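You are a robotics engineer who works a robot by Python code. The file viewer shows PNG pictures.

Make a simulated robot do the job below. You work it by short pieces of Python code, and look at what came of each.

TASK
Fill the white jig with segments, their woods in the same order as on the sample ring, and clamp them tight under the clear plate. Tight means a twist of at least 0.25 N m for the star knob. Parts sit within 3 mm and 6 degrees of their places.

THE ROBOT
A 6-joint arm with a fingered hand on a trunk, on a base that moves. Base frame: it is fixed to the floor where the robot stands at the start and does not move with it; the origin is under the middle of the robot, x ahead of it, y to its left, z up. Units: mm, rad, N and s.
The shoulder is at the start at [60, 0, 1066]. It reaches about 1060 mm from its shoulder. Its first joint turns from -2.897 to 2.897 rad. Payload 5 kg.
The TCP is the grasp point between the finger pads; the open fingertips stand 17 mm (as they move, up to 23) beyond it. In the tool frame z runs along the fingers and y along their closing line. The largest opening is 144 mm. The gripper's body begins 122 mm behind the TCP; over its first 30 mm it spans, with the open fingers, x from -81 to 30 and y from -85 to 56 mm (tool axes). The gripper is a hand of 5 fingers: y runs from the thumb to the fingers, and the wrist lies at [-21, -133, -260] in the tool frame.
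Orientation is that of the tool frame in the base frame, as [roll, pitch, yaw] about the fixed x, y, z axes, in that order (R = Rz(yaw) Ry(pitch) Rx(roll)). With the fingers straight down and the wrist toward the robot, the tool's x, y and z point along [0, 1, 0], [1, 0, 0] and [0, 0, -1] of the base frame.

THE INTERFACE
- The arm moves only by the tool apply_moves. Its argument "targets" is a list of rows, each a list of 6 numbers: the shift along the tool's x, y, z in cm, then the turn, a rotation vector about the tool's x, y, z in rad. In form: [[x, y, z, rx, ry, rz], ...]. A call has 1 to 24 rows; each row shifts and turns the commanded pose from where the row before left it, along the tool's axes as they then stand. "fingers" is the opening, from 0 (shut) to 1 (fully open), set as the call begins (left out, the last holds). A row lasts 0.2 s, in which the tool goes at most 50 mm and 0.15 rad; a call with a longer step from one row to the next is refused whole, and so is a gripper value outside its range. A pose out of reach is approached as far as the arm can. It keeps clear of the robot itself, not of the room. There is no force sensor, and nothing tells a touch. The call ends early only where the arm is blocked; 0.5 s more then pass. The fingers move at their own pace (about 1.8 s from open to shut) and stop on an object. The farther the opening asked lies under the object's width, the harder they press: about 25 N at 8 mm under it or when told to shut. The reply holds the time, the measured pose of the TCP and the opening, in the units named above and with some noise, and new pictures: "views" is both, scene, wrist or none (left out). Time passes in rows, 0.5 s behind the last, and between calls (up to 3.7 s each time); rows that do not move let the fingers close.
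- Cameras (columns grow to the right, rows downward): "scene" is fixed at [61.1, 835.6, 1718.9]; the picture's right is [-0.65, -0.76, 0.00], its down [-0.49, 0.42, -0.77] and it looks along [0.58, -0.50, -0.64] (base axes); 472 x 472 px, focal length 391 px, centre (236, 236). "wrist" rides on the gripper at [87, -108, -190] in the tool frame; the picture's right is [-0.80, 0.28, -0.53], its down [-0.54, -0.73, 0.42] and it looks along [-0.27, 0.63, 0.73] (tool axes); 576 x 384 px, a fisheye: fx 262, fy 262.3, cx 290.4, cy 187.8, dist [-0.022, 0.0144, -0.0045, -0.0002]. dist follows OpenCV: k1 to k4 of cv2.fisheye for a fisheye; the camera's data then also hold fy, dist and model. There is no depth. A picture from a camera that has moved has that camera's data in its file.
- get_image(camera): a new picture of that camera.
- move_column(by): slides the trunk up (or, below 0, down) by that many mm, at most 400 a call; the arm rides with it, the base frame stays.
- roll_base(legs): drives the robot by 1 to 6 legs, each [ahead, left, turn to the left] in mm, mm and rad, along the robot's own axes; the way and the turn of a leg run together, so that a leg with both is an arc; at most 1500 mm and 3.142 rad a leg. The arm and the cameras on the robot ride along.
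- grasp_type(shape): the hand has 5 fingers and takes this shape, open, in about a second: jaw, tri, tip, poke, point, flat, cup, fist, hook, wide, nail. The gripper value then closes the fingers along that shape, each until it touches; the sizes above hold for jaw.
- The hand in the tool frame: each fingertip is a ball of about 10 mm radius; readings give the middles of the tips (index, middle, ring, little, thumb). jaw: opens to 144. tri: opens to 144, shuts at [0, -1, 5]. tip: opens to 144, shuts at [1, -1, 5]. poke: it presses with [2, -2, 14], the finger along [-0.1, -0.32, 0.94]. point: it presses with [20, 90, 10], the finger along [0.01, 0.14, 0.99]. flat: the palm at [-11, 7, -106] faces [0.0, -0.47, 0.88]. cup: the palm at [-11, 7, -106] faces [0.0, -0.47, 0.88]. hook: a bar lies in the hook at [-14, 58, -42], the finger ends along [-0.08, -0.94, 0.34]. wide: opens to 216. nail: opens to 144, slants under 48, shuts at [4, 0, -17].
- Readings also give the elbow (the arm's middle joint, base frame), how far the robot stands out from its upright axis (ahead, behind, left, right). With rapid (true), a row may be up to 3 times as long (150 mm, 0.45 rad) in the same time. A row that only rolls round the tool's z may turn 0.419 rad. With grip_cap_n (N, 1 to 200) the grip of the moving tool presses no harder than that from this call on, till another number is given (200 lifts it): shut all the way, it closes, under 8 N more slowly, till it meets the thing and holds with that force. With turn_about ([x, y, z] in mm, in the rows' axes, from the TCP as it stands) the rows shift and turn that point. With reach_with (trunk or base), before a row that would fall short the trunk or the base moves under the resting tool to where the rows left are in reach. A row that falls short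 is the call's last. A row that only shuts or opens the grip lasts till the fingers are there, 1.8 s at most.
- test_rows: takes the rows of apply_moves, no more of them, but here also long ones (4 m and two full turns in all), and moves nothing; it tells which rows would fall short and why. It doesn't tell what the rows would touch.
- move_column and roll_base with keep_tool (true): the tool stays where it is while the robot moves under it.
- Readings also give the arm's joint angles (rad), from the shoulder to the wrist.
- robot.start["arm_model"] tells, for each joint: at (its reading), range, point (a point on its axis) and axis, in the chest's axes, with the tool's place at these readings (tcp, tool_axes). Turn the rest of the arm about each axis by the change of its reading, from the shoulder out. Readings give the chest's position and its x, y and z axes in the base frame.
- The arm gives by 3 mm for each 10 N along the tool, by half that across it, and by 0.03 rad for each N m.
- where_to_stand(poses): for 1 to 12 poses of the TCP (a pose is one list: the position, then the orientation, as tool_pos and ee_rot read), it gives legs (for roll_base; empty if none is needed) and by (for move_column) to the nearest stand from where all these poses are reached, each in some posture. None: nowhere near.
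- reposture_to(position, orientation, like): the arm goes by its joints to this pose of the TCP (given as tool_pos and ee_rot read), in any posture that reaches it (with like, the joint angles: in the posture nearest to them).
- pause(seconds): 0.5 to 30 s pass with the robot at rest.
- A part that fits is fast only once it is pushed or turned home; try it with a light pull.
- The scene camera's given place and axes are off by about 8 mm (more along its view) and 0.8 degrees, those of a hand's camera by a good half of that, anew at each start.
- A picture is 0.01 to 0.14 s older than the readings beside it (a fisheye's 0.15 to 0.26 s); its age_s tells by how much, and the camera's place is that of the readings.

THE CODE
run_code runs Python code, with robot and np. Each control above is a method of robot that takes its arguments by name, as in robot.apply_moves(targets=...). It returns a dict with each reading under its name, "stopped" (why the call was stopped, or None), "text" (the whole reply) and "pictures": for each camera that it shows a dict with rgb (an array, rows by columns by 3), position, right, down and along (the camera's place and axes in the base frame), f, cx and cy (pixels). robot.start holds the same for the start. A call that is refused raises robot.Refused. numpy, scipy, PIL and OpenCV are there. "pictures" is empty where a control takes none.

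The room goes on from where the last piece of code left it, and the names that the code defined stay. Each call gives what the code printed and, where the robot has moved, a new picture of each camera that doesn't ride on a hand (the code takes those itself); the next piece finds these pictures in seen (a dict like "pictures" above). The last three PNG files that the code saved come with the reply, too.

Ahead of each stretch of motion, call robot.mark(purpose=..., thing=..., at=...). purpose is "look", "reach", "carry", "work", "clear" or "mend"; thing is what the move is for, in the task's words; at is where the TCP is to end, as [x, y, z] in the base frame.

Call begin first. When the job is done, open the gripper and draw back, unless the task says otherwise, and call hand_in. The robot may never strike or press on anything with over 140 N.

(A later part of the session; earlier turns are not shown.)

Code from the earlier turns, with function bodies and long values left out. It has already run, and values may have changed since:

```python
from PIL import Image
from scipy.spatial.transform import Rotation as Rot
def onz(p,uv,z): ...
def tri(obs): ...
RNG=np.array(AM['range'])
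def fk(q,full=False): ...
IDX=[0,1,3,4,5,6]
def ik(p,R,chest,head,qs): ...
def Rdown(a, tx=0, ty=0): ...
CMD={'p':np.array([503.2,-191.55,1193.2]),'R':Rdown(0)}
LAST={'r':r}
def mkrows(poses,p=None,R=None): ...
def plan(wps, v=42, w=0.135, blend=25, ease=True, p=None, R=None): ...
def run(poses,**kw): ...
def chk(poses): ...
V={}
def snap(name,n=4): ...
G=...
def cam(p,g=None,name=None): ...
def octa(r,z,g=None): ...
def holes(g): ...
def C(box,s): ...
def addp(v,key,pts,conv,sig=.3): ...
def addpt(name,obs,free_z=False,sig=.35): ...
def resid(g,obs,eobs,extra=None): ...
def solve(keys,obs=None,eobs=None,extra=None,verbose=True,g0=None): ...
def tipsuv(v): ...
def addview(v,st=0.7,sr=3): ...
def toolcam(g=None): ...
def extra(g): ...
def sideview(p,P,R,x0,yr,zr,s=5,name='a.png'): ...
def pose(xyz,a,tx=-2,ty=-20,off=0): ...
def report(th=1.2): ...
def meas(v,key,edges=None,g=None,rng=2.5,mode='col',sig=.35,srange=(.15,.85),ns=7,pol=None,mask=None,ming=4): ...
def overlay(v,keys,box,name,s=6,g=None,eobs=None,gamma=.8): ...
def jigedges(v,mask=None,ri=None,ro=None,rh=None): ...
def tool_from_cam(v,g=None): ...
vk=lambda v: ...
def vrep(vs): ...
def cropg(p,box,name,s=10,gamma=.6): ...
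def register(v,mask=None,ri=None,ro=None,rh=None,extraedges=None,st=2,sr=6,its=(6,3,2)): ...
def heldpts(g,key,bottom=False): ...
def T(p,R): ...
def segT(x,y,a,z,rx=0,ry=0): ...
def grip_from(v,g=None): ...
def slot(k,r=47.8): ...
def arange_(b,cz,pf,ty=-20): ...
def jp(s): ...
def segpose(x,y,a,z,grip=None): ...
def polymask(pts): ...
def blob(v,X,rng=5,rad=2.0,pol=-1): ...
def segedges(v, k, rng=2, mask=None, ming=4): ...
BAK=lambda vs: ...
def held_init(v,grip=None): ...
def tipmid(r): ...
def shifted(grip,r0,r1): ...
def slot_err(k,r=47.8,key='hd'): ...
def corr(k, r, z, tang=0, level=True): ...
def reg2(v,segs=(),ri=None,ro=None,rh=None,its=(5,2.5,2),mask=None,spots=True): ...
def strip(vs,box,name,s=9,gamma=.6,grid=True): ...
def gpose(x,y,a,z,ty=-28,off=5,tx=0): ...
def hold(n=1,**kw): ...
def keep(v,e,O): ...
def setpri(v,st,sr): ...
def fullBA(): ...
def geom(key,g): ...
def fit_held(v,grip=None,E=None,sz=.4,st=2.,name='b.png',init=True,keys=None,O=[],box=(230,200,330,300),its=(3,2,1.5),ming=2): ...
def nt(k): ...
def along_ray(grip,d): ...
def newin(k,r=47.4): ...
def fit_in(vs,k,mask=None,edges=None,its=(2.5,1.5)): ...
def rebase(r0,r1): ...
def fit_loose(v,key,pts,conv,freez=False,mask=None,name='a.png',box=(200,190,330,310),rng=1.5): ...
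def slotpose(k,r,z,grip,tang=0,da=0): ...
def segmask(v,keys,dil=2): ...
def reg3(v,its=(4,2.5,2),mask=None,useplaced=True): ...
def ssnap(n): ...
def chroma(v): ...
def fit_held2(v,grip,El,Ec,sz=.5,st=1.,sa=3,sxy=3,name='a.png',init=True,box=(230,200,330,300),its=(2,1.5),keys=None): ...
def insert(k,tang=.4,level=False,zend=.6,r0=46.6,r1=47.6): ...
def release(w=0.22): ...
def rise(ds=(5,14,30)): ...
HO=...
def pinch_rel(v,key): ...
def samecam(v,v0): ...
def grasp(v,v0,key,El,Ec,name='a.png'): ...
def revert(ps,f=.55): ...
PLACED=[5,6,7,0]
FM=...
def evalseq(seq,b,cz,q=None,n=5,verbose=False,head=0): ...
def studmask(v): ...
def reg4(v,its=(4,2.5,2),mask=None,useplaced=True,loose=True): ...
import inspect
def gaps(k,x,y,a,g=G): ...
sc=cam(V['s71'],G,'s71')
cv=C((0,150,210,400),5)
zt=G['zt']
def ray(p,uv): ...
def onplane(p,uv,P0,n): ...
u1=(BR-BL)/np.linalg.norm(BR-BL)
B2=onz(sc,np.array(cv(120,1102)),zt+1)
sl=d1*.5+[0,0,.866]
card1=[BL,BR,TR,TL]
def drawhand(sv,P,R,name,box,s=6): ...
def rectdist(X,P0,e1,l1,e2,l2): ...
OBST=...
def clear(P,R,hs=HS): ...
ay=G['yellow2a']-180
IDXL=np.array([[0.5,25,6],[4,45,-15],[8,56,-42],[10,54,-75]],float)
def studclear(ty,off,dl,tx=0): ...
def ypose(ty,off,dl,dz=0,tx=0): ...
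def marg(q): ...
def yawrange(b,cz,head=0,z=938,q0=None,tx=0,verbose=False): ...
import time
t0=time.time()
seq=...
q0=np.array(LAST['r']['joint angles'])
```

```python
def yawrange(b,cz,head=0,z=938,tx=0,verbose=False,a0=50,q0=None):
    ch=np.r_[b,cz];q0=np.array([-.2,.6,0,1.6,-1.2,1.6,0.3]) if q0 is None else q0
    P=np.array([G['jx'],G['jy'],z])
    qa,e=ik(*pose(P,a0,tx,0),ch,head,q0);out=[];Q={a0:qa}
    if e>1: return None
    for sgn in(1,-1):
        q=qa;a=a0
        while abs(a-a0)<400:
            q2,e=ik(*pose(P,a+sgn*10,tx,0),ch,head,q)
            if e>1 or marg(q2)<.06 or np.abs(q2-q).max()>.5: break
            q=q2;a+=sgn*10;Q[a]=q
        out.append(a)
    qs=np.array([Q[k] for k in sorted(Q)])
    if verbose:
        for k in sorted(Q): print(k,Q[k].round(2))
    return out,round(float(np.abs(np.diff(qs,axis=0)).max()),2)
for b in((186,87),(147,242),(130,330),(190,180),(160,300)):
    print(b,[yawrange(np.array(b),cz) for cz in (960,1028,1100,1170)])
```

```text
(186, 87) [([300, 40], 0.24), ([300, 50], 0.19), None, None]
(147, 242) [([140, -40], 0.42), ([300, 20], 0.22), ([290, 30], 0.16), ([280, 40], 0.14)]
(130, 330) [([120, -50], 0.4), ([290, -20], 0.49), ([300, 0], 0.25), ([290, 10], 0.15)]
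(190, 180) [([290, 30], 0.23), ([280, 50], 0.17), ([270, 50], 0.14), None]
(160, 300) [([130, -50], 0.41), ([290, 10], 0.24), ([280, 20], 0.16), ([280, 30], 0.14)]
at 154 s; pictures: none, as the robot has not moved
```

```python
for b,h in(((115,460),0),((110,480),0),((120,440),0),((115,460),-.3),((125,430),.3)):
    print(b,h,[yawrange(np.array(b),cz,head=h) for cz in (1100,1140,1170)],[evalseq(seq[:3],np.array(b),cz,q=q0,n=4,head=h) for cz in (960,1028)])
print(yawrange(np.array([115,460]),1165,verbose=True))
```

```text
(115, 460) 0 [([120, -20], 0.36), ([300, -20], 0.33), ([310, -20], 0.27)] [(0.14, 'k4', 0.66), (0.05, 'k4', 0.45)]
(110, 480) 0 [([110, -20], 0.35), ([110, -20], 0.32), ([120, -20], 0.27)] [(0.17, 'k4', 0.66), (0.08, 'k4', 0.46)]
(120, 440) 0 [([130, -20], 0.39), ([300, -20], 0.35), ([310, -20], 0.27)] [(0.11, 'k4', 0.66), (0.02, 'k4', 0.45)]
(115, 460) -0.3 [([120, -20], 0.39), ([300, -20], 0.36), ([310, -20], 0.28)] [(0.14, 'k4', 0.66), (0.04, 'k4', 0.45)]
(125, 430) 0.3 [([130, -20], 0.37), ([300, -20], 0.34), ([310, -20], 0.26)] [(0.11, 'k4', 0.66), (0.02, 'k4', 0.45)]
-20 [-0.55  0.76  0.    2.32 -0.46  0.44  0.88]
-10 [-0.51  0.79  0.    2.27 -0.42  0.6   0.59]
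0 [-0.48  0.83  0.    2.22 -0.47  0.75  0.41]
10 [-0.46  0.87  0.    2.15 -0.56  0.91  0.26]
20 [-0.44  0.92  0.    2.07 -0.66  1.07  0.12]
30 [-0.43  0.97  0.    1.98 -0.77  1.22 -0.01]
40 [-0.43  1.03  0.    1.88 -0.88  1.38 -0.14]
50 [-0.44  1.09  0.    1.78 -0.99  1.53 -0.28]
60 [-0.45  1.15  0.    1.67 -1.11  1.68 -0.41]
70 [-0.46  1.21  0.    1.57 -1.23  1.84 -0.56]
80 [-0.48  1.27  0.    1.46 -1.36  1.99 -0.72]
90 [-0.51  1.32  0.    1.36 -1.49  2.14 -0.89]
100 [-0.53  1.38  0.    1.26 -1.64  2.28 -1.07]
110 [-0.56  1.43  0.    1.17 -1.79  2.42 -1.27]
120 [-0.59  1.47  0.    1.1  -1.95  2.55 -1.48]
130 [-0.62  1.49  0.    1.05 -2.11  2.65 -1.69]
140 [-0.66  1.5   0.    1.04 -2.24  2.7  -1.87]
150 [-0.69  1.49  0.    1.06 -2.32  2.7  -2.02]
160 [-0.72  1.46  0.    1.11 -2.37  2.64 -2.12]
170 [-0.75  1.42  0.    1.19 -2.39  2.54 -2.18]
180 [-0.78  1.37  0.    1.28 -2.39  2.42 -2.23]
190 [-0.8   1.31  0.    1.38 -2.39  2.29 -2.27]
200 [-0.83  1.26  0.    1.48 -2.39  2.15 -2.31]
210 [-0.84  1.2   0.    1.59 -2.39  2.01 -2.34]
220 [-0.86  1.14  0.    1.69 -2.4   1.86 -2.37]
230 [-0.87  1.08  0.    1.8  -2.41  1.71 -2.4 ]
240 [-0.88  1.02  0.    1.9  -2.42  1.56 -2.43]
250 [-0.87  0.96  0.    1.99 -2.44  1.41 -2.47]
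260 [-0.86  0.91  0.    2.08 -2.46  1.26 -2.5 ]
270 [-0.85  0.86  0.    2.16 -2.49  1.11 -2.55]
280 [-0.82  0.82  0.    2.23 -2.51  0.95 -2.6 ]
290 [-0.78  0.78  0.    2.28 -2.53  0.79 -2.66]
300 [-0.74  0.76  0.    2.32 -2.52  0.63 -2.76]
310 [-0.7   0.74  0.    2.35 -2.44  0.48 -2.93]
([310, -20], 0.28)
at 154 s; pictures: none, as the robot has not moved
```

```python
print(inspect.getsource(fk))
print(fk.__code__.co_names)
r=LAST['r'];print(fk(np.array(r['joint angles']))[0]+r['chest position'],r['tool_pos'])
used=set()
for n_,f_ in list(globals().items()):
    if inspect.isfunction(f_):
        def names(c):
            s=set(c.co_names)
            for k_ in c.co_consts:
                if inspect.iscode(k_): s|=names(k_)
            return s
        used|={x for x in names(f_.__code__) if x in globals() and not inspect.isfunction(globals()[x]) and not inspect.ismodule(globals()[x])}
print(sorted(used))
```

```text
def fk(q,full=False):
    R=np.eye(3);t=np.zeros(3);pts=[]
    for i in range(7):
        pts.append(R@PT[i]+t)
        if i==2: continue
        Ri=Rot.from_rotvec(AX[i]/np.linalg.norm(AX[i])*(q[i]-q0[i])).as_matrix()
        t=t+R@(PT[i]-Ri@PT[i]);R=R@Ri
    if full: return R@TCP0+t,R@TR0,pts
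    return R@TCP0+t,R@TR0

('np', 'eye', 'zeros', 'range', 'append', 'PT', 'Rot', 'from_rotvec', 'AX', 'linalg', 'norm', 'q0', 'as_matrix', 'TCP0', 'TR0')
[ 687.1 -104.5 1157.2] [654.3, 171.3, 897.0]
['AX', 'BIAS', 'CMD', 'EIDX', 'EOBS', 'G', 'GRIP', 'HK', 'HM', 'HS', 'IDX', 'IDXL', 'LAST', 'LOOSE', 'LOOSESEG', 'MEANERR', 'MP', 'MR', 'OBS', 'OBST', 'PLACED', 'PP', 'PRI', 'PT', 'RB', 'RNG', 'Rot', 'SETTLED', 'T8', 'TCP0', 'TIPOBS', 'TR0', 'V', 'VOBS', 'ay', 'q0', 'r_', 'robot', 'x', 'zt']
at 154 s; pictures: none, as the robot has not moved
```

```python
q0=np.array(robot.start['arm_model']['at'])
r=LAST['r'];QN=np.array(r['joint angles']);print(fk(QN)[0]+r['chest position'],r['tool_pos'])
for b in((120,420),(105,480),(95,520),(80,580)):
    print(b,[evalseq(seq[:3],np.array(b),cz,q=QN,n=4) for cz in (900,960,1028,1100)])
for b in((186,87),(147,242),(130,330),(190,180),(160,300),(115,460),(100,500)):
    print(b,[yawrange(np.array(b),cz) for cz in (900,960,1028,1100,1170)])
```

```text
[654.18298833 169.25196391 897.42272131] [654.3, 171.3, 897.0]
(120, 420) [(-1, 'y2'), (-0.19, 'y2', 0.48), (0.1, 'y2', 0.28), (0.2, 'y2', 0.08)]
(105, 480) [(0.01, 'y2', 0.65), (0.26, 'y2', 0.48), (0.38, 'y2', 0.28), (0.3, 'k4', 0.07)]
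(95, 520) [(0.22, 'y2', 0.66), (0.39, 'y2', 0.49), (0.49, 'y2', 0.31), (0.44, 'k4', 0.13)]
(80, 580) [(0.38, 'y2', 0.7), (0.52, 'y2', 0.54), (0.61, 'y2', 0.37), (0.57, 'k4', 0.23)]
(186, 87) [([110, -140], 0.36), ([120, -210], 0.42), ([120, 10], 0.48), ([120, 20], 0.32), ([120, 10], 0.48)]
(147, 242) [([100, -150], 0.35), ([100, -230], 0.42), ([100, -10], 0.49), ([100, 0], 0.35), ([100, -10], 0.41)]
(130, 330) [([90, -150], 0.35), ([90, -170], 0.4), ([90, -20], 0.49), ([90, -10], 0.37), ([190, -230], 0.45)]
(190, 180) [([100, -160], 0.36), ([100, -220], 0.42), ([110, 0], 0.46), ([110, 10], 0.29), ([110, 0], 0.39)]
(160, 300) [([90, -160], 0.35), ([90, -240], 0.41), ([90, -10], 0.41), ([90, -10], 0.41), ([90, -10], 0.21)]
(115, 460) [([70, -150], 0.33), ([80, -160], 0.38), ([80, -180], 0.48), ([130, -20], 0.29), ([190, -20], 0.21)]
(100, 500) [([60, -140], 0.32), ([70, -150], 0.37), ([70, -170], 0.45), ([100, -30], 0.44), ([100, -30], 0.49)]
at 154 s; pictures: none, as the robot has not moved
```

```python
for cz in (920,): print(yawrange(np.array([100,505]),cz,verbose=True))
print([ (cz,evalseq(seq,np.array([100,505]),cz,q=QN,n=4),yawrange(np.array([100,505]),cz)) for cz in (880,920,950)])
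print([ (b,cz,yawrange(np.array(b),cz)) for b in ((150,300),(130,400)) for cz in (760,820,880)])
```

```text
-150 [ 0.41  0.85  0.    0.62 -1.74  2.72  0.88]
-140 [ 0.4   0.73  0.    0.82 -1.48  2.37  1.06]
-130 [ 0.39  0.63  0.    0.98 -1.35  2.13  1.11]
-120 [ 0.39  0.54  0.    1.12 -1.26  1.92  1.11]
-110 [ 0.4   0.47  0.    1.24 -1.18  1.73  1.09]
-100 [ 0.41  0.39  0.    1.34 -1.11  1.55  1.03]
-90 [ 0.43  0.33  0.    1.43 -1.03  1.38  0.95]
-80 [ 0.45  0.28  0.    1.5  -0.94  1.22  0.84]
-70 [ 0.49  0.24  0.    1.56 -0.82  1.07  0.68]
-60 [ 0.53  0.21  0.    1.59 -0.68  0.94  0.48]
-50 [ 0.57  0.19  0.    1.62 -0.49  0.85  0.22]
-40 [ 0.62  0.19  0.    1.62 -0.29  0.81 -0.09]
-30 [ 0.66  0.2   0.    1.6  -0.09  0.82 -0.42]
-20 [ 0.7   0.23  0.    1.57  0.08  0.88 -0.75]
-10 [ 0.74  0.27  0.    1.52  0.18  0.98 -1.04]
0 [ 0.77  0.32  0.    1.45  0.24  1.12 -1.29]
10 [ 0.79  0.38  0.    1.37  0.24  1.27 -1.52]
20 [ 0.8   0.44  0.    1.27  0.22  1.43 -1.72]
30 [ 0.81  0.52  0.    1.16  0.17  1.6  -1.92]
40 [ 0.81  0.61  0.    1.02  0.09  1.79 -2.11]
50 [ 0.8   0.7   0.    0.87 -0.02  2.   -2.32]
60 [ 0.79  0.82  0.    0.68 -0.17  2.24 -2.55]
([60, -150], 0.35)
[(880, (0.07, 'y2', 0.71), ([60, -140], 0.33)), (920, (0.25, 'y2', 0.6), ([60, -150], 0.35)), (950, (0.33, 'y2', 0.51), ([70, -150], 0.36))]
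[((150, 300), 760, ([80, -120], 0.3)), ((150, 300), 820, ([80, -130], 0.3)), ((150, 300), 880, ([90, -150], 0.34)), ((130, 400), 760, ([60, -120], 0.27)), ((130, 400), 820, ([70, -140], 0.32)), ((130, 400), 880, ([80, -150], 0.33))]
at 154 s; pictures: none, as the robot has not moved
```

```python
ps=rise((5,14,34,62,70))
r=run(ps)
robot.mark(purpose='reach',thing='yellow segment',at=[862,766,878])
r=robot.move_column(by=-85,keep_tool=True);LAST['r']=r;print(r['stopped'],r['tool_pos'],r['chest position'],CMD['p'])
r=hold();snap('w72');rb=LAST['r']
cropg(V['w72'],(130,130,370,330),'a.png',4)
```

```text
t 155.4 pos [652.7, 169.8, 968.4] err [-4.1 -2.4  5.2] [ 0.003 -0.003 -0.005] w 30.4 q [-0.602, 0.037, 0.0, 2.063, -1.276, 1.557, 0.866] stopped None
   tips [0.4, 26.0, 6.2] [0.4, -26.5, 4.5]
None [655.2, 170.1, 966.9] [184.9, 87.6, 946.3] [656.76477245 172.236642   963.19000621]
t 157.7 pos [654.8, 170.5, 966.9] err [-2.  -1.7  3.7] [ 0.001 -0.002 -0.005] w 30.4 q [-0.602, -0.038, 0.0, 1.936, -1.326, 1.745, 0.635] stopped None
   tips [0.4, 26.0, 6.2] [0.4, -26.5, 4.5]
at 158 s; pictures: scene, a.png
```

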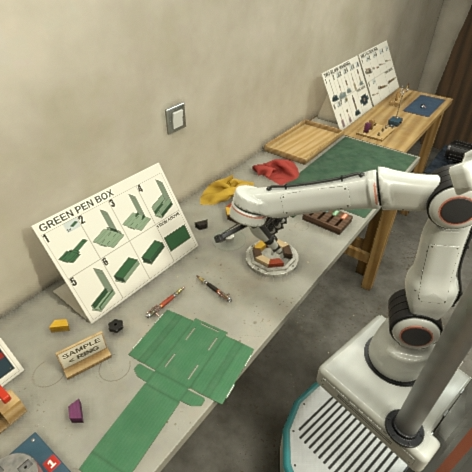

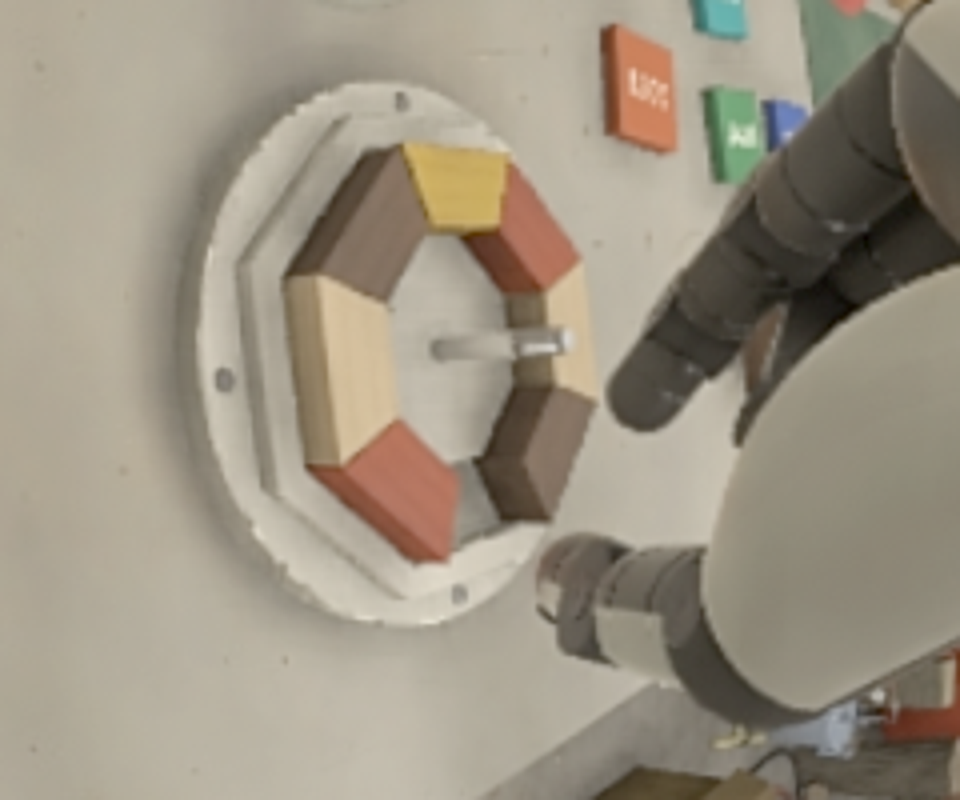

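```python
reg4('w72',mask=HO,useplaced=False)
for it in range(2):
    for k in PLACED: fit_in(['w72'],k,mask=HO|studmask('w72'),its=(2,1.2))
    reg4('w72',mask=HO)
overlay('w72',['ri','ro']+['in%d'%k for k in PLACED],(170,145,300,295),'a.png',7,gamma=.8)
for r_ in (47.4,48.5,50,52): print(r_,gaps(4,*slot(4,r_)))
cropg(V['w72'],(230,200,290,232),'b.png',18,gamma=1.2)
print(rb['text'])
```

```text
w72 rms 0.98 54 ['ptJ', 'ptC', 'ptB', 'hole', 'hole', 'hole']
w72 [-0.1, 0.1, 1.9, 3.7, 2.8, 2.2] tool-cmd [-1.4 -0.4  3.1] [-0.003  -0.0072 -0.0061] read-cmd [-2.  -1.7  3.7]
rms 0.45 n 28 slot 5 radial -0.3 tang -0.7 yaw 1.0 above floor 0.0
rms 0.15 n 18 slot 6 radial 0.5 tang -0.8 yaw 1.0 above floor 0.0
rms 0.49 n 28 slot 7 radial -0.0 tang -0.8 yaw 0.7 above floor 0.0
rms 0.64 n 28 slot 0 radial 0.6 tang -0.5 yaw -1.3 above floor 0.0
rms 0.23 n 28 slot 2 radial 1.1 tang -0.3 yaw -0.3 above floor 0.0
rms 1.03 n 28 slot 1 radial 0.6 tang 0.0 yaw 0.1 above floor 0.0
rms 0.46 n 28 slot 3 radial 0.9 tang -1.2 yaw 0.4 above floor 0.0
w72 rms 0.6 187 ['ptJ', 'ptC', 'ptB', 'hole', 'hole', 'hole']
w72 [0.0, 0.1, 2.0, 3.5, 2.4, 2.1] tool-cmd [-1.3 -0.5  3. ] [-0.0027 -0.007  -0.0062] read-cmd [-2.  -1.7  3.7]
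rms 0.44 n 28 slot 5 radial -0.4 tang -0.8 yaw 1.0 above floor 0.0
rms 0.15 n 18 slot 6 radial 0.4 tang -0.8 yaw 1.0 above floor 0.0
rms 0.48 n 28 slot 7 radial -0.1 tang -0.7 yaw 0.7 above floor 0.0
rms 0.64 n 28 slot 0 radial 0.5 tang -0.4 yaw -1.3 above floor 0.0
rms 0.23 n 28 slot 2 radial 1.1 tang -0.3 yaw -0.3 above floor 0.0
rms 1.02 n 28 slot 1 radial 0.6 tang 0.0 yaw 0.1 above floor 0.0
rms 0.45 n 28 slot 3 radial 0.9 tang -1.2 yaw 0.4 above floor 0.0
w72 rms 0.6 187 ['ptJ', 'ptC', 'ptB', 'hole', 'hole', 'hole']
w72 [0.0, 0.1, 2.1, 3.4, 2.3, 2.1] tool-cmd [-1.3 -0.5  3. ] [-0.0025 -0.0069 -0.0063] read-cmd [-2.  -1.7  3.7]
47.4 [array([1.6, 1.8]), array([-0.7, -0.2])]
48.5 [array([2. , 2.2]), array([-0.3,  0.2])]
50 [array([2.6, 2.8]), array([0.3, 0.8])]
52 [array([3.3, 3.5]), array([1.1, 1.6])]
time_s: 157.7
tool_pos: [654.8, 170.5, 966.9]
ee_rot: [-3.141, 0.499, 1.019]
gripper_width: 30.4
shape: tip
fingertips: [[0.4, 26.0, 6.2], [-12.5, -4.7, -67.0], [-34.6, -9.5, -79.1], [-52.6, -11.5, -88.5], [0.4, -26.5, 4.5]]
joint angles: [-0.602, -0.038, 0.0, 1.936, -1.326, 1.745, 0.635]
elbow: [268.8, 101.4, 1299.3]
joints allow a turn about the tool's z of: [1.047, -2.793]
trunk travel left (down, up): [-352.0, 238.0]
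robot x, y, heading: [182.5, 85.8, 0.002]
stands out: [559.0, 319.0, 319.0, 319.0]
chest position: [184.9, 87.6, 946.3]
chest axes: [[1.0, 0.0039, -0.0005], [-0.0039, 1.0, -0.0009], [0.0005, 0.0009, 1.0]]
at 158 s; pictures: a.png, b.png
```

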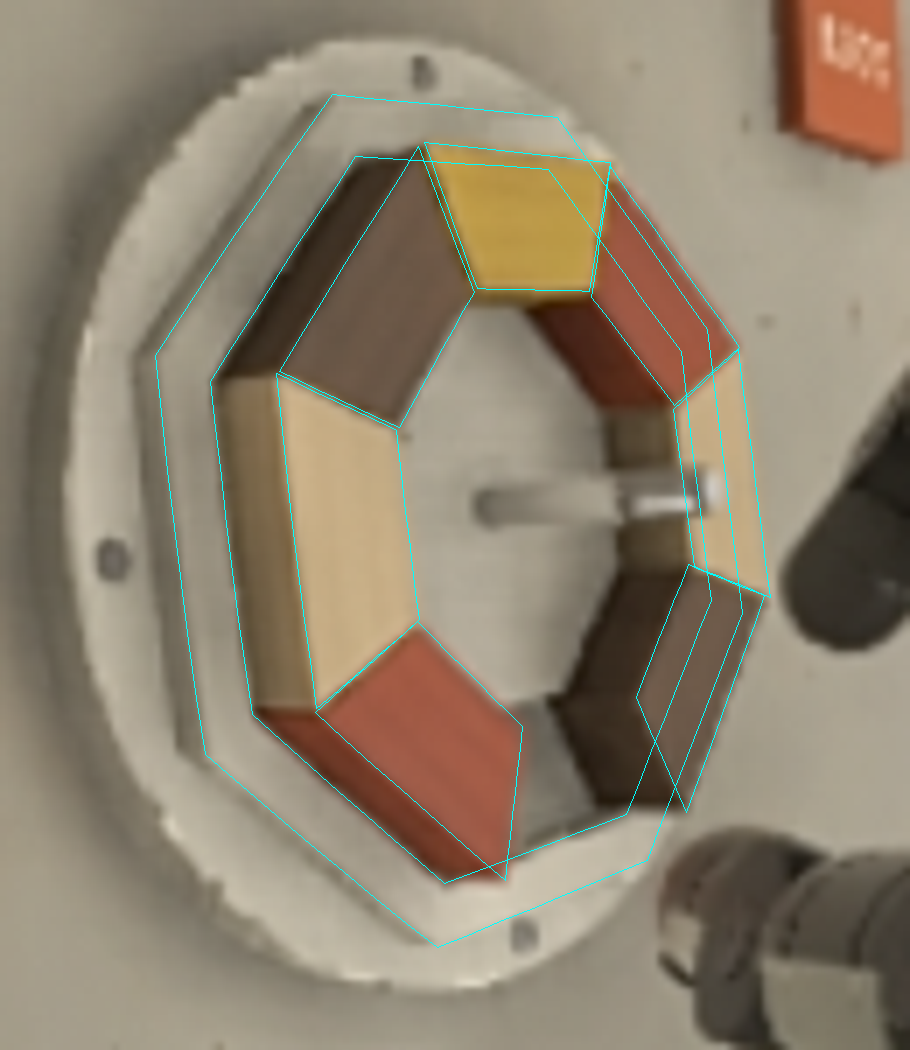

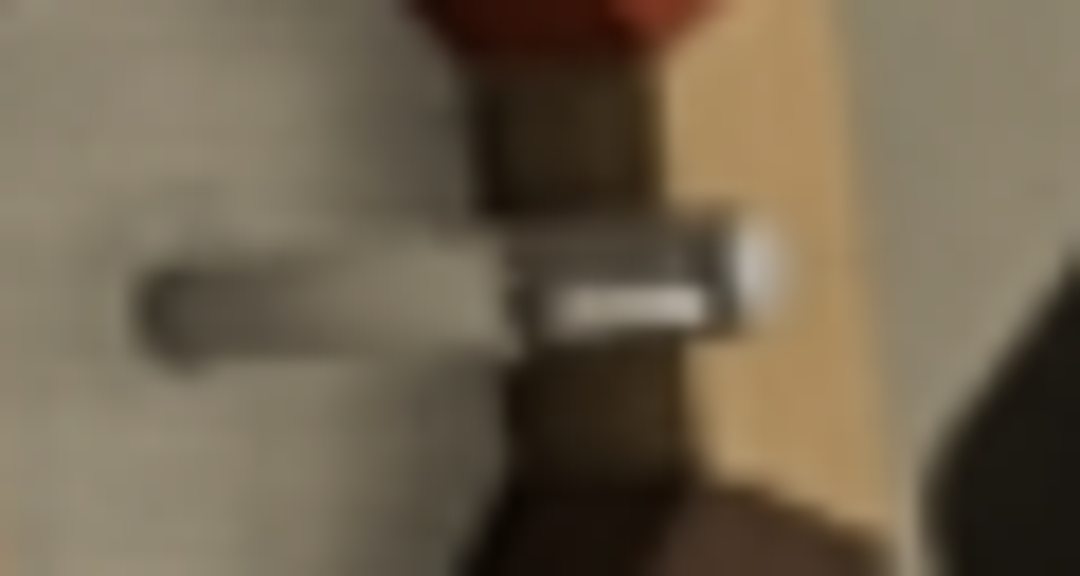

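```python
r=robot.roll_base(legs=[[-85,418,0]]);LAST['r']=r;rebase(rb,r);print(r['text']);print(CMD['p'])
snap('w73');addview('w73',2,6)
Image.fromarray(V['w73']['rgb']).resize((1152,768),Image.BICUBIC).save('a.png')
```

```text
time_s: 160.4
tool_pos: [567.5, 583.0, 968.6]
ee_rot: [3.14, 0.5, 1.014]
gripper_width: 30.3
shape: tip
fingertips: [[0.4, 26.0, 6.2], [-12.5, -4.7, -67.0], [-34.6, -9.5, -79.1], [-52.6, -11.5, -88.5], [0.4, -26.5, 4.5]]
joint angles: [-0.6, -0.038, 0.0, 1.936, -1.326, 1.745, 0.635]
elbow: [180.5, 517.7, 1302.4]
trunk travel left (down, up): [-355.0, 235.0]
robot x, y, heading: [97.2, 499.6, 0.004]
stands out: [559.0, 319.0, 319.0, 319.0]
chest position: [97.7, 501.0, 946.9]
chest axes: [[1.0, 0.0008, -0.0006], [-0.0008, 1.0, -0.0005], [0.0006, 0.0005, 1.0]]
[569.82487669 584.17346613 963.19000621]
at 160 s; pictures: scene, a.png
```

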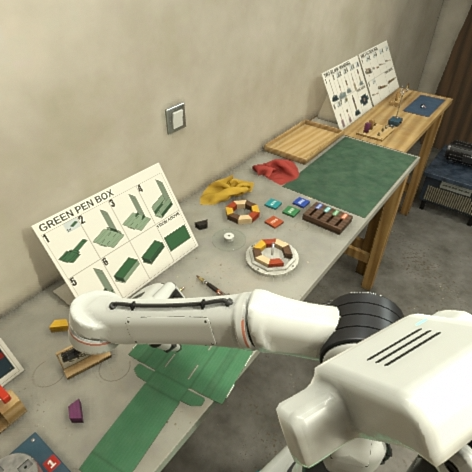

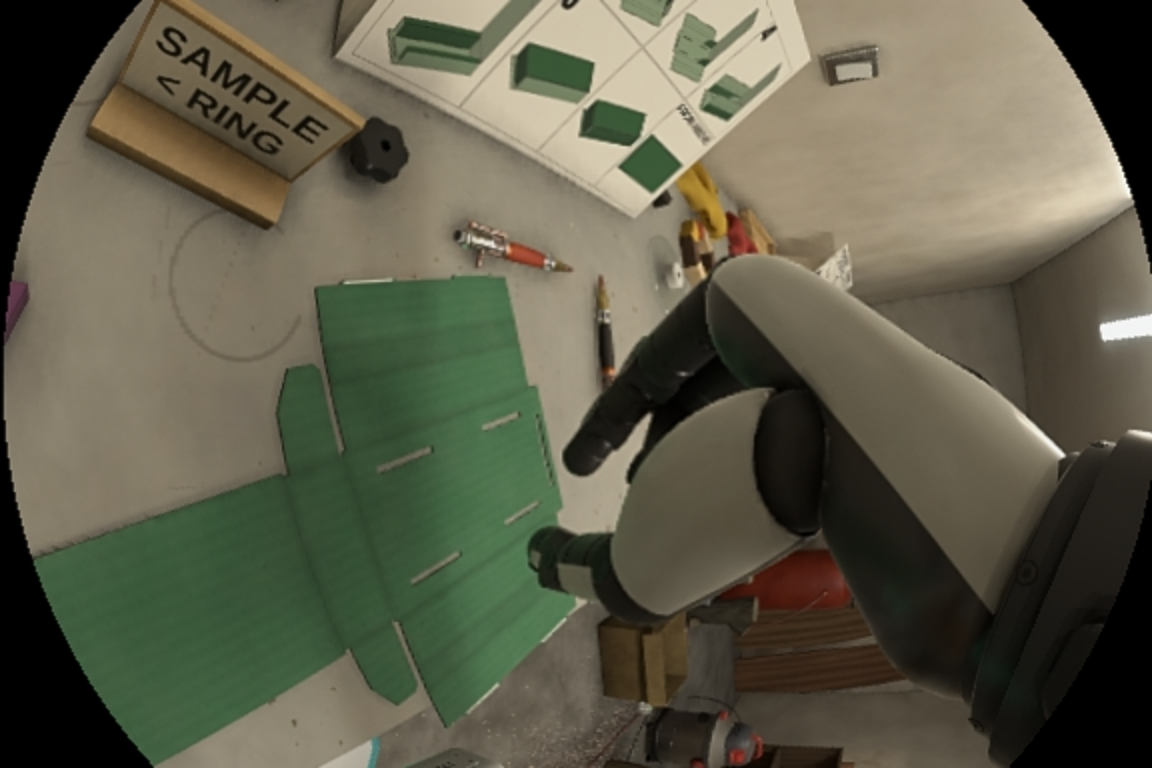

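```python
pw=cam(V['w73'],G,'w73');c2=C((0,0,576,384),2);ck=C((95,308,135,342),22)
prs={'cardBL':(cv(460,868),c2(334,58)),'cardBR':(cv(993,478),c2(634,218)),'cardTR':(cv(795,62),c2(809,59)),'signTR':(cv(513,908),c2(366,123)),'signBR':(cv(557,1033),c2(268,229)),'signBL':(cv(338,1143),c2(87,135)),'knobhole':(ck(450,362),c2(385,146)),'mat':(cv(645,1023),c2(317,288)),'mat2':(cv(838,800),c2(504,277))}
for k,(a_,b_) in prs.items():
    X,res=tri([(sc,np.array(a_)),(pw,np.array(b_))]);print(k,X.round(1),res,'| wrist on bench',onz(pw,np.array(b_),zt).round(1)[:2],'scene',onz(sc,np.array(a_),zt).round(1)[:2])
cropg(V['w73'],(160,45,220,105),'a.png',14,gamma=.5)
```

```text
cardBL [817.2 694.8 863.7] [array([0.1, 0.1]), array([ 0. , -0.2])] | wrist on bench [821.8 692.8] scene [821.7 694.2]
cardBR [892.7 285.8 864.7] [array([0. , 0.1]), array([ 0. , -0.1])] | wrist on bench [900.2 273.8] scene [898.6 282.1]
cardTR [1042.6  310.2 1120.8] [array([0.1, 0.1]), array([ 0. , -0.2])] | wrist on bench [-4226.2  5609.4] scene [1475.5   81.1]
signTR [716.8 697.  934.5] [array([-0.3, -0.3]), array([-0.5,  1.1])] | wrist on bench [787.6 655.2] scene [778.7 684. ]
signBR [688.7 701.9 865.5] [array([ 0., -0.]), array([-0.1,  0.1])] | wrist on bench [692.2 699.5] scene [693.4 701. ]
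signBL [695.9 808.5 871. ] [array([0.2, 0. ]), array([-0.2, -0.4])] | wrist on bench [702.3 809.3] scene [705.2 808.5]
knobhole [757.3 652.4 884.1] [array([0.1, 0.1]), array([ 0.1, -0.2])] | wrist on bench [779.1 636.8] scene [778.6 647. ]
mat [669.9 664.4 860. ] [array([ 0. , -0.2]), array([-0.4,  0.2])] | wrist on bench [670.8 663.5] scene [670.1 664.5]
mat2 [728.9 512.6 860.9] [array([-0. , -0.1]), array([-0.1,  0.1])] | wrist on bench [730.4 510.3] scene [730. 512.]
at 160 s; pictures: a.png
```

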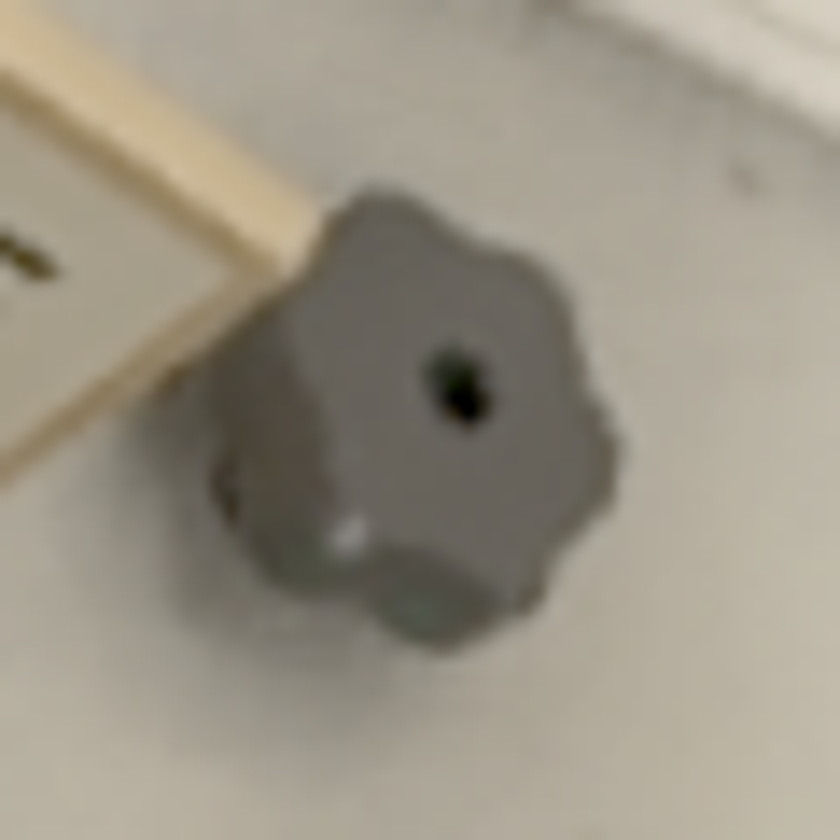

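```python
sA=np.array([700,697,zt]);sB=np.array([708,808,zt]);sd=(sB-sA)/np.linalg.norm(sB-sA);su=np.array([19,-1,76.]);
OBST['sign']=(sA,sd,112,su/np.linalg.norm(su),80)
BIAS=np.array([-1.5,0,2.8])
YP=dict(ty=-21,off=3.5,dl=7,tx=-1.5)
def yp(dz,dx=0,dy=0):
    P,R=ypose(YP['ty'],YP['off'],YP['dl'],dz,YP['tx']);return P-BIAS+[dx,dy,0],R
hv=yp(24)
wp=[(np.array([650,650,1000.]),Rdown(-30,0,-25)),(np.array([770,735,1003.]),hv[1]),yp(75,-18,0),hv]
ps=plan(wp,v=44,blend=22);chk(ps)
for p_,R_ in ps: print(p_.round(0),{k:v[0] for k,v in clear(p_+BIAS,R_).items()})
print(clear(*ypose(-21,3.5,7,0,-1.5)))
```

```text
rows 11 max dq 0.23 max err 0.0 min|q5| 1.73 end q [-0.57  1.    0.    0.56 -1.31  1.81  0.36]
[587. 599. 971.] {'card1': 223, 'card2': 301, 'sign': 132, 'thandle': 173}
[616. 622. 985.] {'card1': 202, 'card2': 283, 'sign': 112, 'thandle': 161}
[645. 646. 997.] {'card1': 180, 'card2': 265, 'sign': 91, 'thandle': 155}
[ 679.  671. 1001.] {'card1': 150, 'card2': 240, 'sign': 65, 'thandle': 144}
[ 712.  694. 1002.] {'card1': 120, 'card2': 207, 'sign': 57, 'thandle': 139}
[ 745.  717. 1002.] {'card1': 91, 'card2': 174, 'sign': 54, 'thandle': 127}
[777. 737. 997.] {'card1': 63, 'card2': 142, 'sign': 51, 'thandle': 113}
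[808. 751. 978.] {'card1': 34, 'card2': 114, 'sign': 54, 'thandle': 103}
[840. 763. 955.] {'card1': 30, 'card2': 82, 'sign': 67, 'thandle': 105}
[858. 766. 921.] {'card1': 34, 'card2': 51, 'sign': 70, 'thandle': 110}
[865. 766. 902.] {'card1': 27, 'card2': 36, 'sign': 72, 'thandle': 115}
{'card1': (20, 7), 'card2': (24, 25), 'sign': (70, 18), 'thandle': (98, 23)}
at 160 s; pictures: none, as the robot has not moved
```

```python
print(robot.test_rows(targets=mkrows(ps+[yp(0)]))['text'])
r=run(ps,fingers=0.30);r=hold();snap('w74');addview('w74',2,6)
Image.fromarray(V['w74']['rgb']).resize((1152,768),Image.BICUBIC).save('b.png')
overlay('w74',['yellow2','yellow2_b'],(200,190,330,310),'a.png',8,gamma=.6);print(r['chest position'])
```

```text
every row is in reach
fingertips at the last pose, as now bent (base frame): [[886.0, 750.0, 877.0], [863.0, 778.0, 949.0], [851.0, 765.0, 968.0], [843.0, 754.0, 982.0], [840.0, 773.0, 877.0]]
t 163.1 pos [863.1, 761.7, 906.4] err [-1.8 -4.7  4.9] [-0.005  0.002 -0.01 ] w 41.5 q [-0.564, 0.97, 0.0, 0.595, -1.318, 1.808, 0.367] stopped None
   tips [0.2, 30.6, 5.9] [-0.1, -33.5, 3.8]
t 163.4 pos [863.2, 761.8, 906.4] err [-1.7 -4.6  4.9] [-0.001 -0.001 -0.01 ] w 41.5 q [-0.564, 0.969, 0.0, 0.599, -1.316, 1.806, 0.368] stopped None
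   tips [0.2, 30.6, 5.9] [-0.1, -33.5, 3.8]
[100.0, 502.5, 945.8]
at 163 s; pictures: scene, b.png, a.png
```

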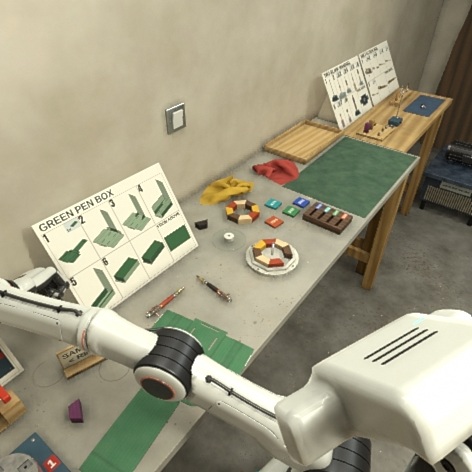

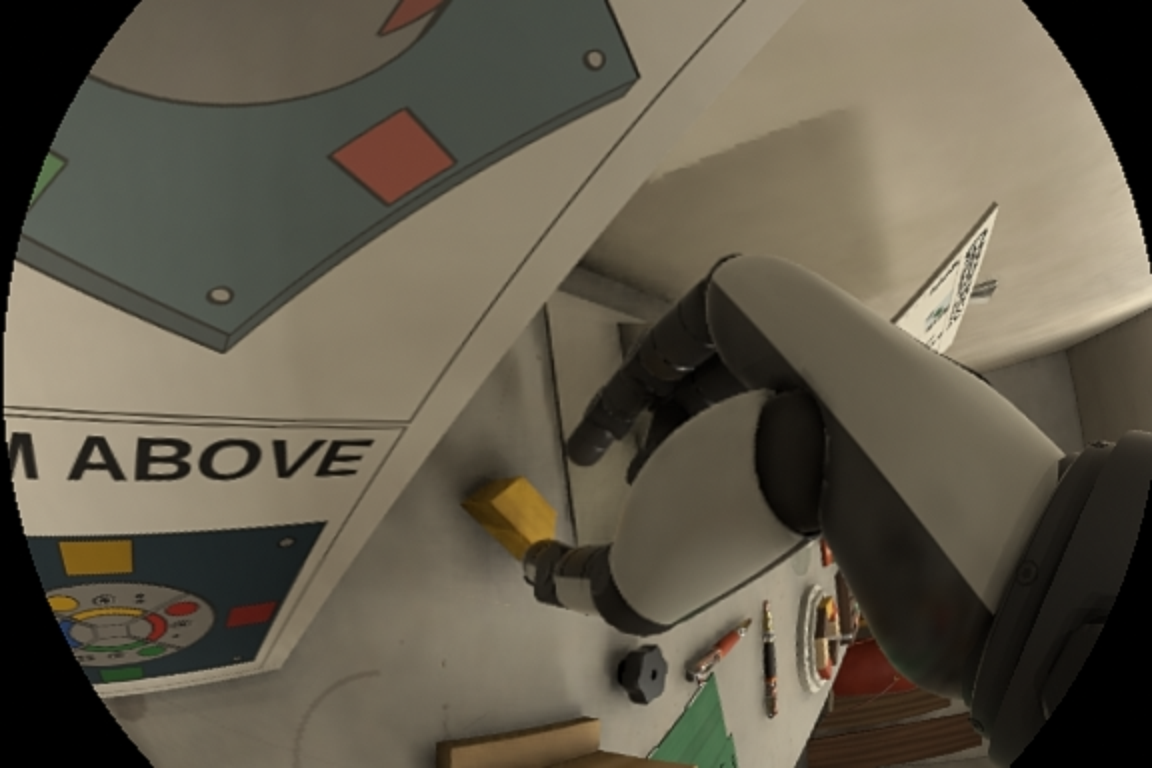

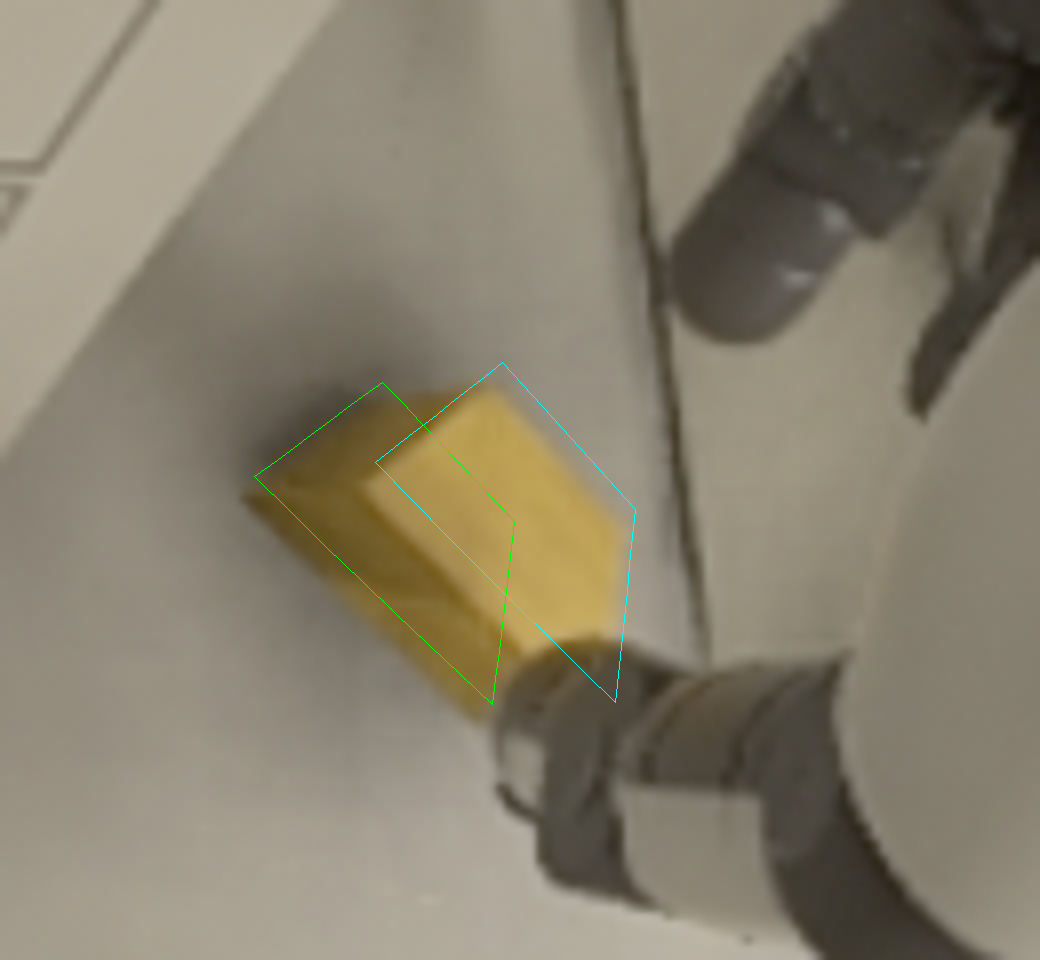

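```python
Y2old=[G['yellow2'+c] for c in 'xya']
G['yellow2x']-=2.5;G['yellow2y']+=1.5
O,e=fit_loose('w74','yellow2',{},None,mask=FM)
pinch_rel('w74','yellow2'); P,R=tool_from_cam('w74'); print(P-CMD['p'],Rot.from_matrix(R@CMD['R'].T).as_rotvec());print(Y2old)
overlay('w74',[card1,[B2,B2-u1*200,B2-u1*200+sl*300,B2+sl*300,B2+sl*240,B2+sl*200,B2+sl*160,B2+sl*120,B2+sl*60]],(0,0,576,384),'b.png',2)
print(clear(P,R))
```

```text
rms 0.24 n 31 yellow2x=857.1(0.4) yellow2y=766.0(1.8) yellow2a=146.9(0.9) zt=860.6(1.9)
rms 0.29 n 31 yellow2x=857.4(0.2) yellow2y=764.5(0.2) yellow2a=147.0(0.9)
index n -36.2 t -3.8 z 41.6 | thumb n 27.6 t 3.0 z 41.8 | 
[-1.75367464 -2.98591435  3.84164336] [-0.00390588 -0.00225628 -0.01148595]
[np.float64(860.373917344274), np.float64(762.2442877638928), np.float64(147.1594756831184)]
{'card1': (25, 6), 'card2': (35, 25), 'sign': (72, 17), 'thandle': (116, 18)}
at 163 s; pictures: a.png, b.png
```

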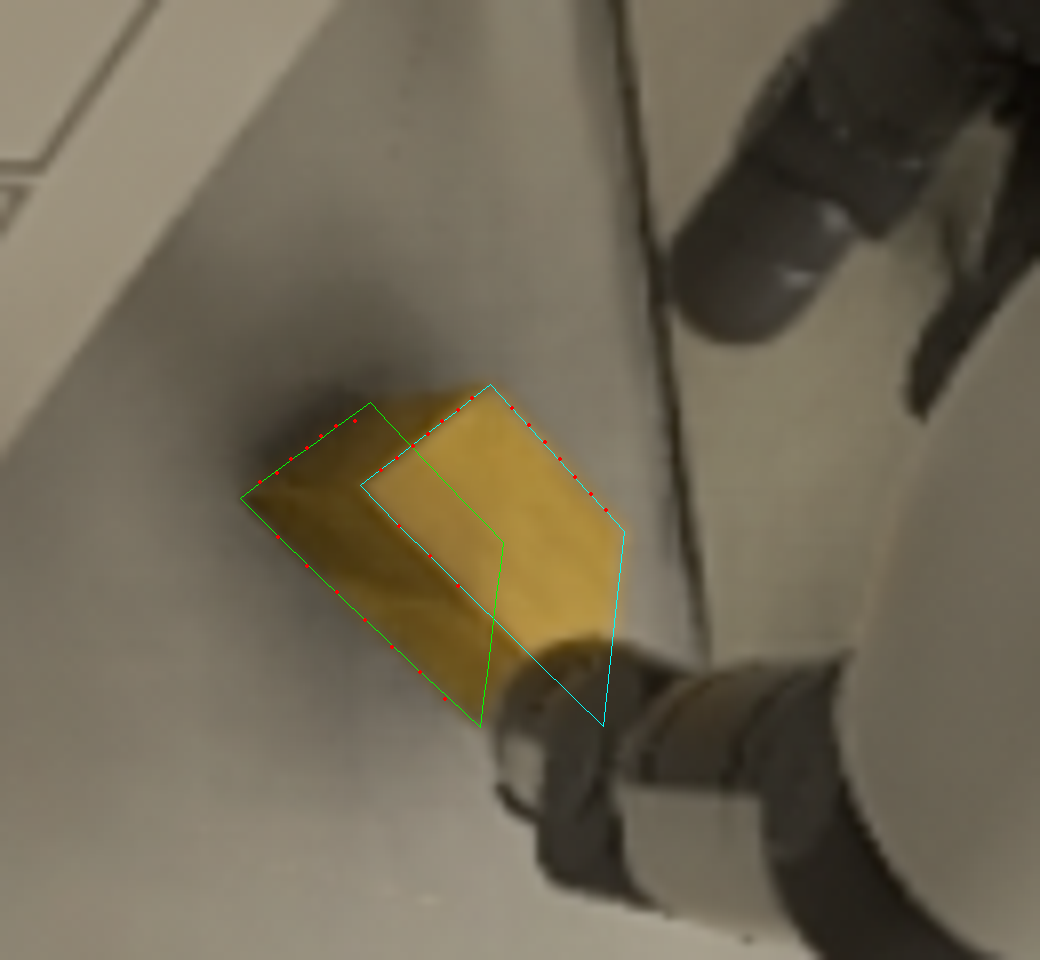

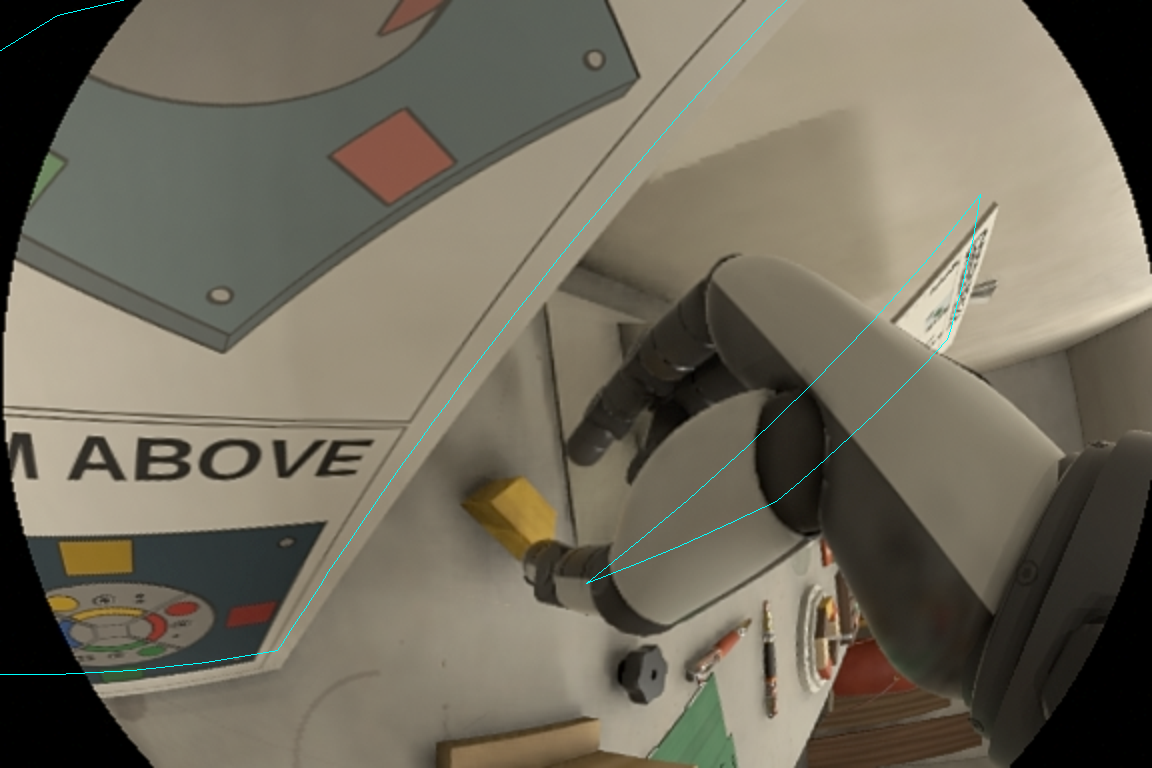

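```python
a=np.radians(G['yellow2a']);n=np.array([np.cos(a),np.sin(a),0]);t=np.array([-n[1],n[0],0])
tg=(CMD['p']+4.0*n-3.0*t+[0,0,-24.9],Rot.from_euler('z',.5,degrees=True).as_matrix()@CMD['R'])
print(clear(tg[0]+[-1.7,-3,3.8],tg[1]))
r=run([(tg[0]+[0,0,13],tg[1]),(tg[0]+[0,0,3],tg[1]),tg]);r=hold();snap('w75');addview('w75',2,6)
for rg in (3,2,1.5):
    e=segedges('w75','yellow2',rg,FM,ming=2.5);solve(vk('w75'),[],e,verbose=False)
vrep(['w75']);pinch_rel('w75','yellow2');overlay('w75',['yellow2','yellow2_b'],(200,190,330,310),'a.png',8,eobs=e,gamma=.6)
Image.fromarray(V['w75']['rgb']).resize((1152,768),Image.BICUBIC).save('b.png')
```

```text
{'card1': (22, 7), 'card2': (27, 25), 'sign': (68, 18), 'thandle': (96, 23)}
t 164.5 pos [863.0, 766.6, 880.0] err [-0.2 -4.5  3.4] [-0.003  0.002 -0.009] w 41.5 q [-0.571, 0.963, 0.0, 0.67, -1.292, 1.738, 0.443] stopped None
   tips [0.2, 30.6, 5.9] [-0.1, -33.5, 3.8]
t 164.7 pos [863.1, 766.6, 880.0] err [-0.1 -4.5  3.4] [-0.003  0.002 -0.009] w 41.5 q [-0.571, 0.963, 0.0, 0.672, -1.29, 1.738, 0.443] stopped None
   tips [0.2, 30.6, 5.9] [-0.1, -33.5, 3.8]
w75 [0.9, 1.5, 0.8, -3.1, 1.4, -1.2] tool-cmd [-0.6 -3.5  2. ] [-0.0045  0.0013 -0.0128] read-cmd [-0.1 -4.5  3.4]
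index n -33.4 t -7.3 z 14.8 | thumb n 30.3 t 0.0 z 15.1 |
at 165 s; pictures: scene, a.png, b.png
```

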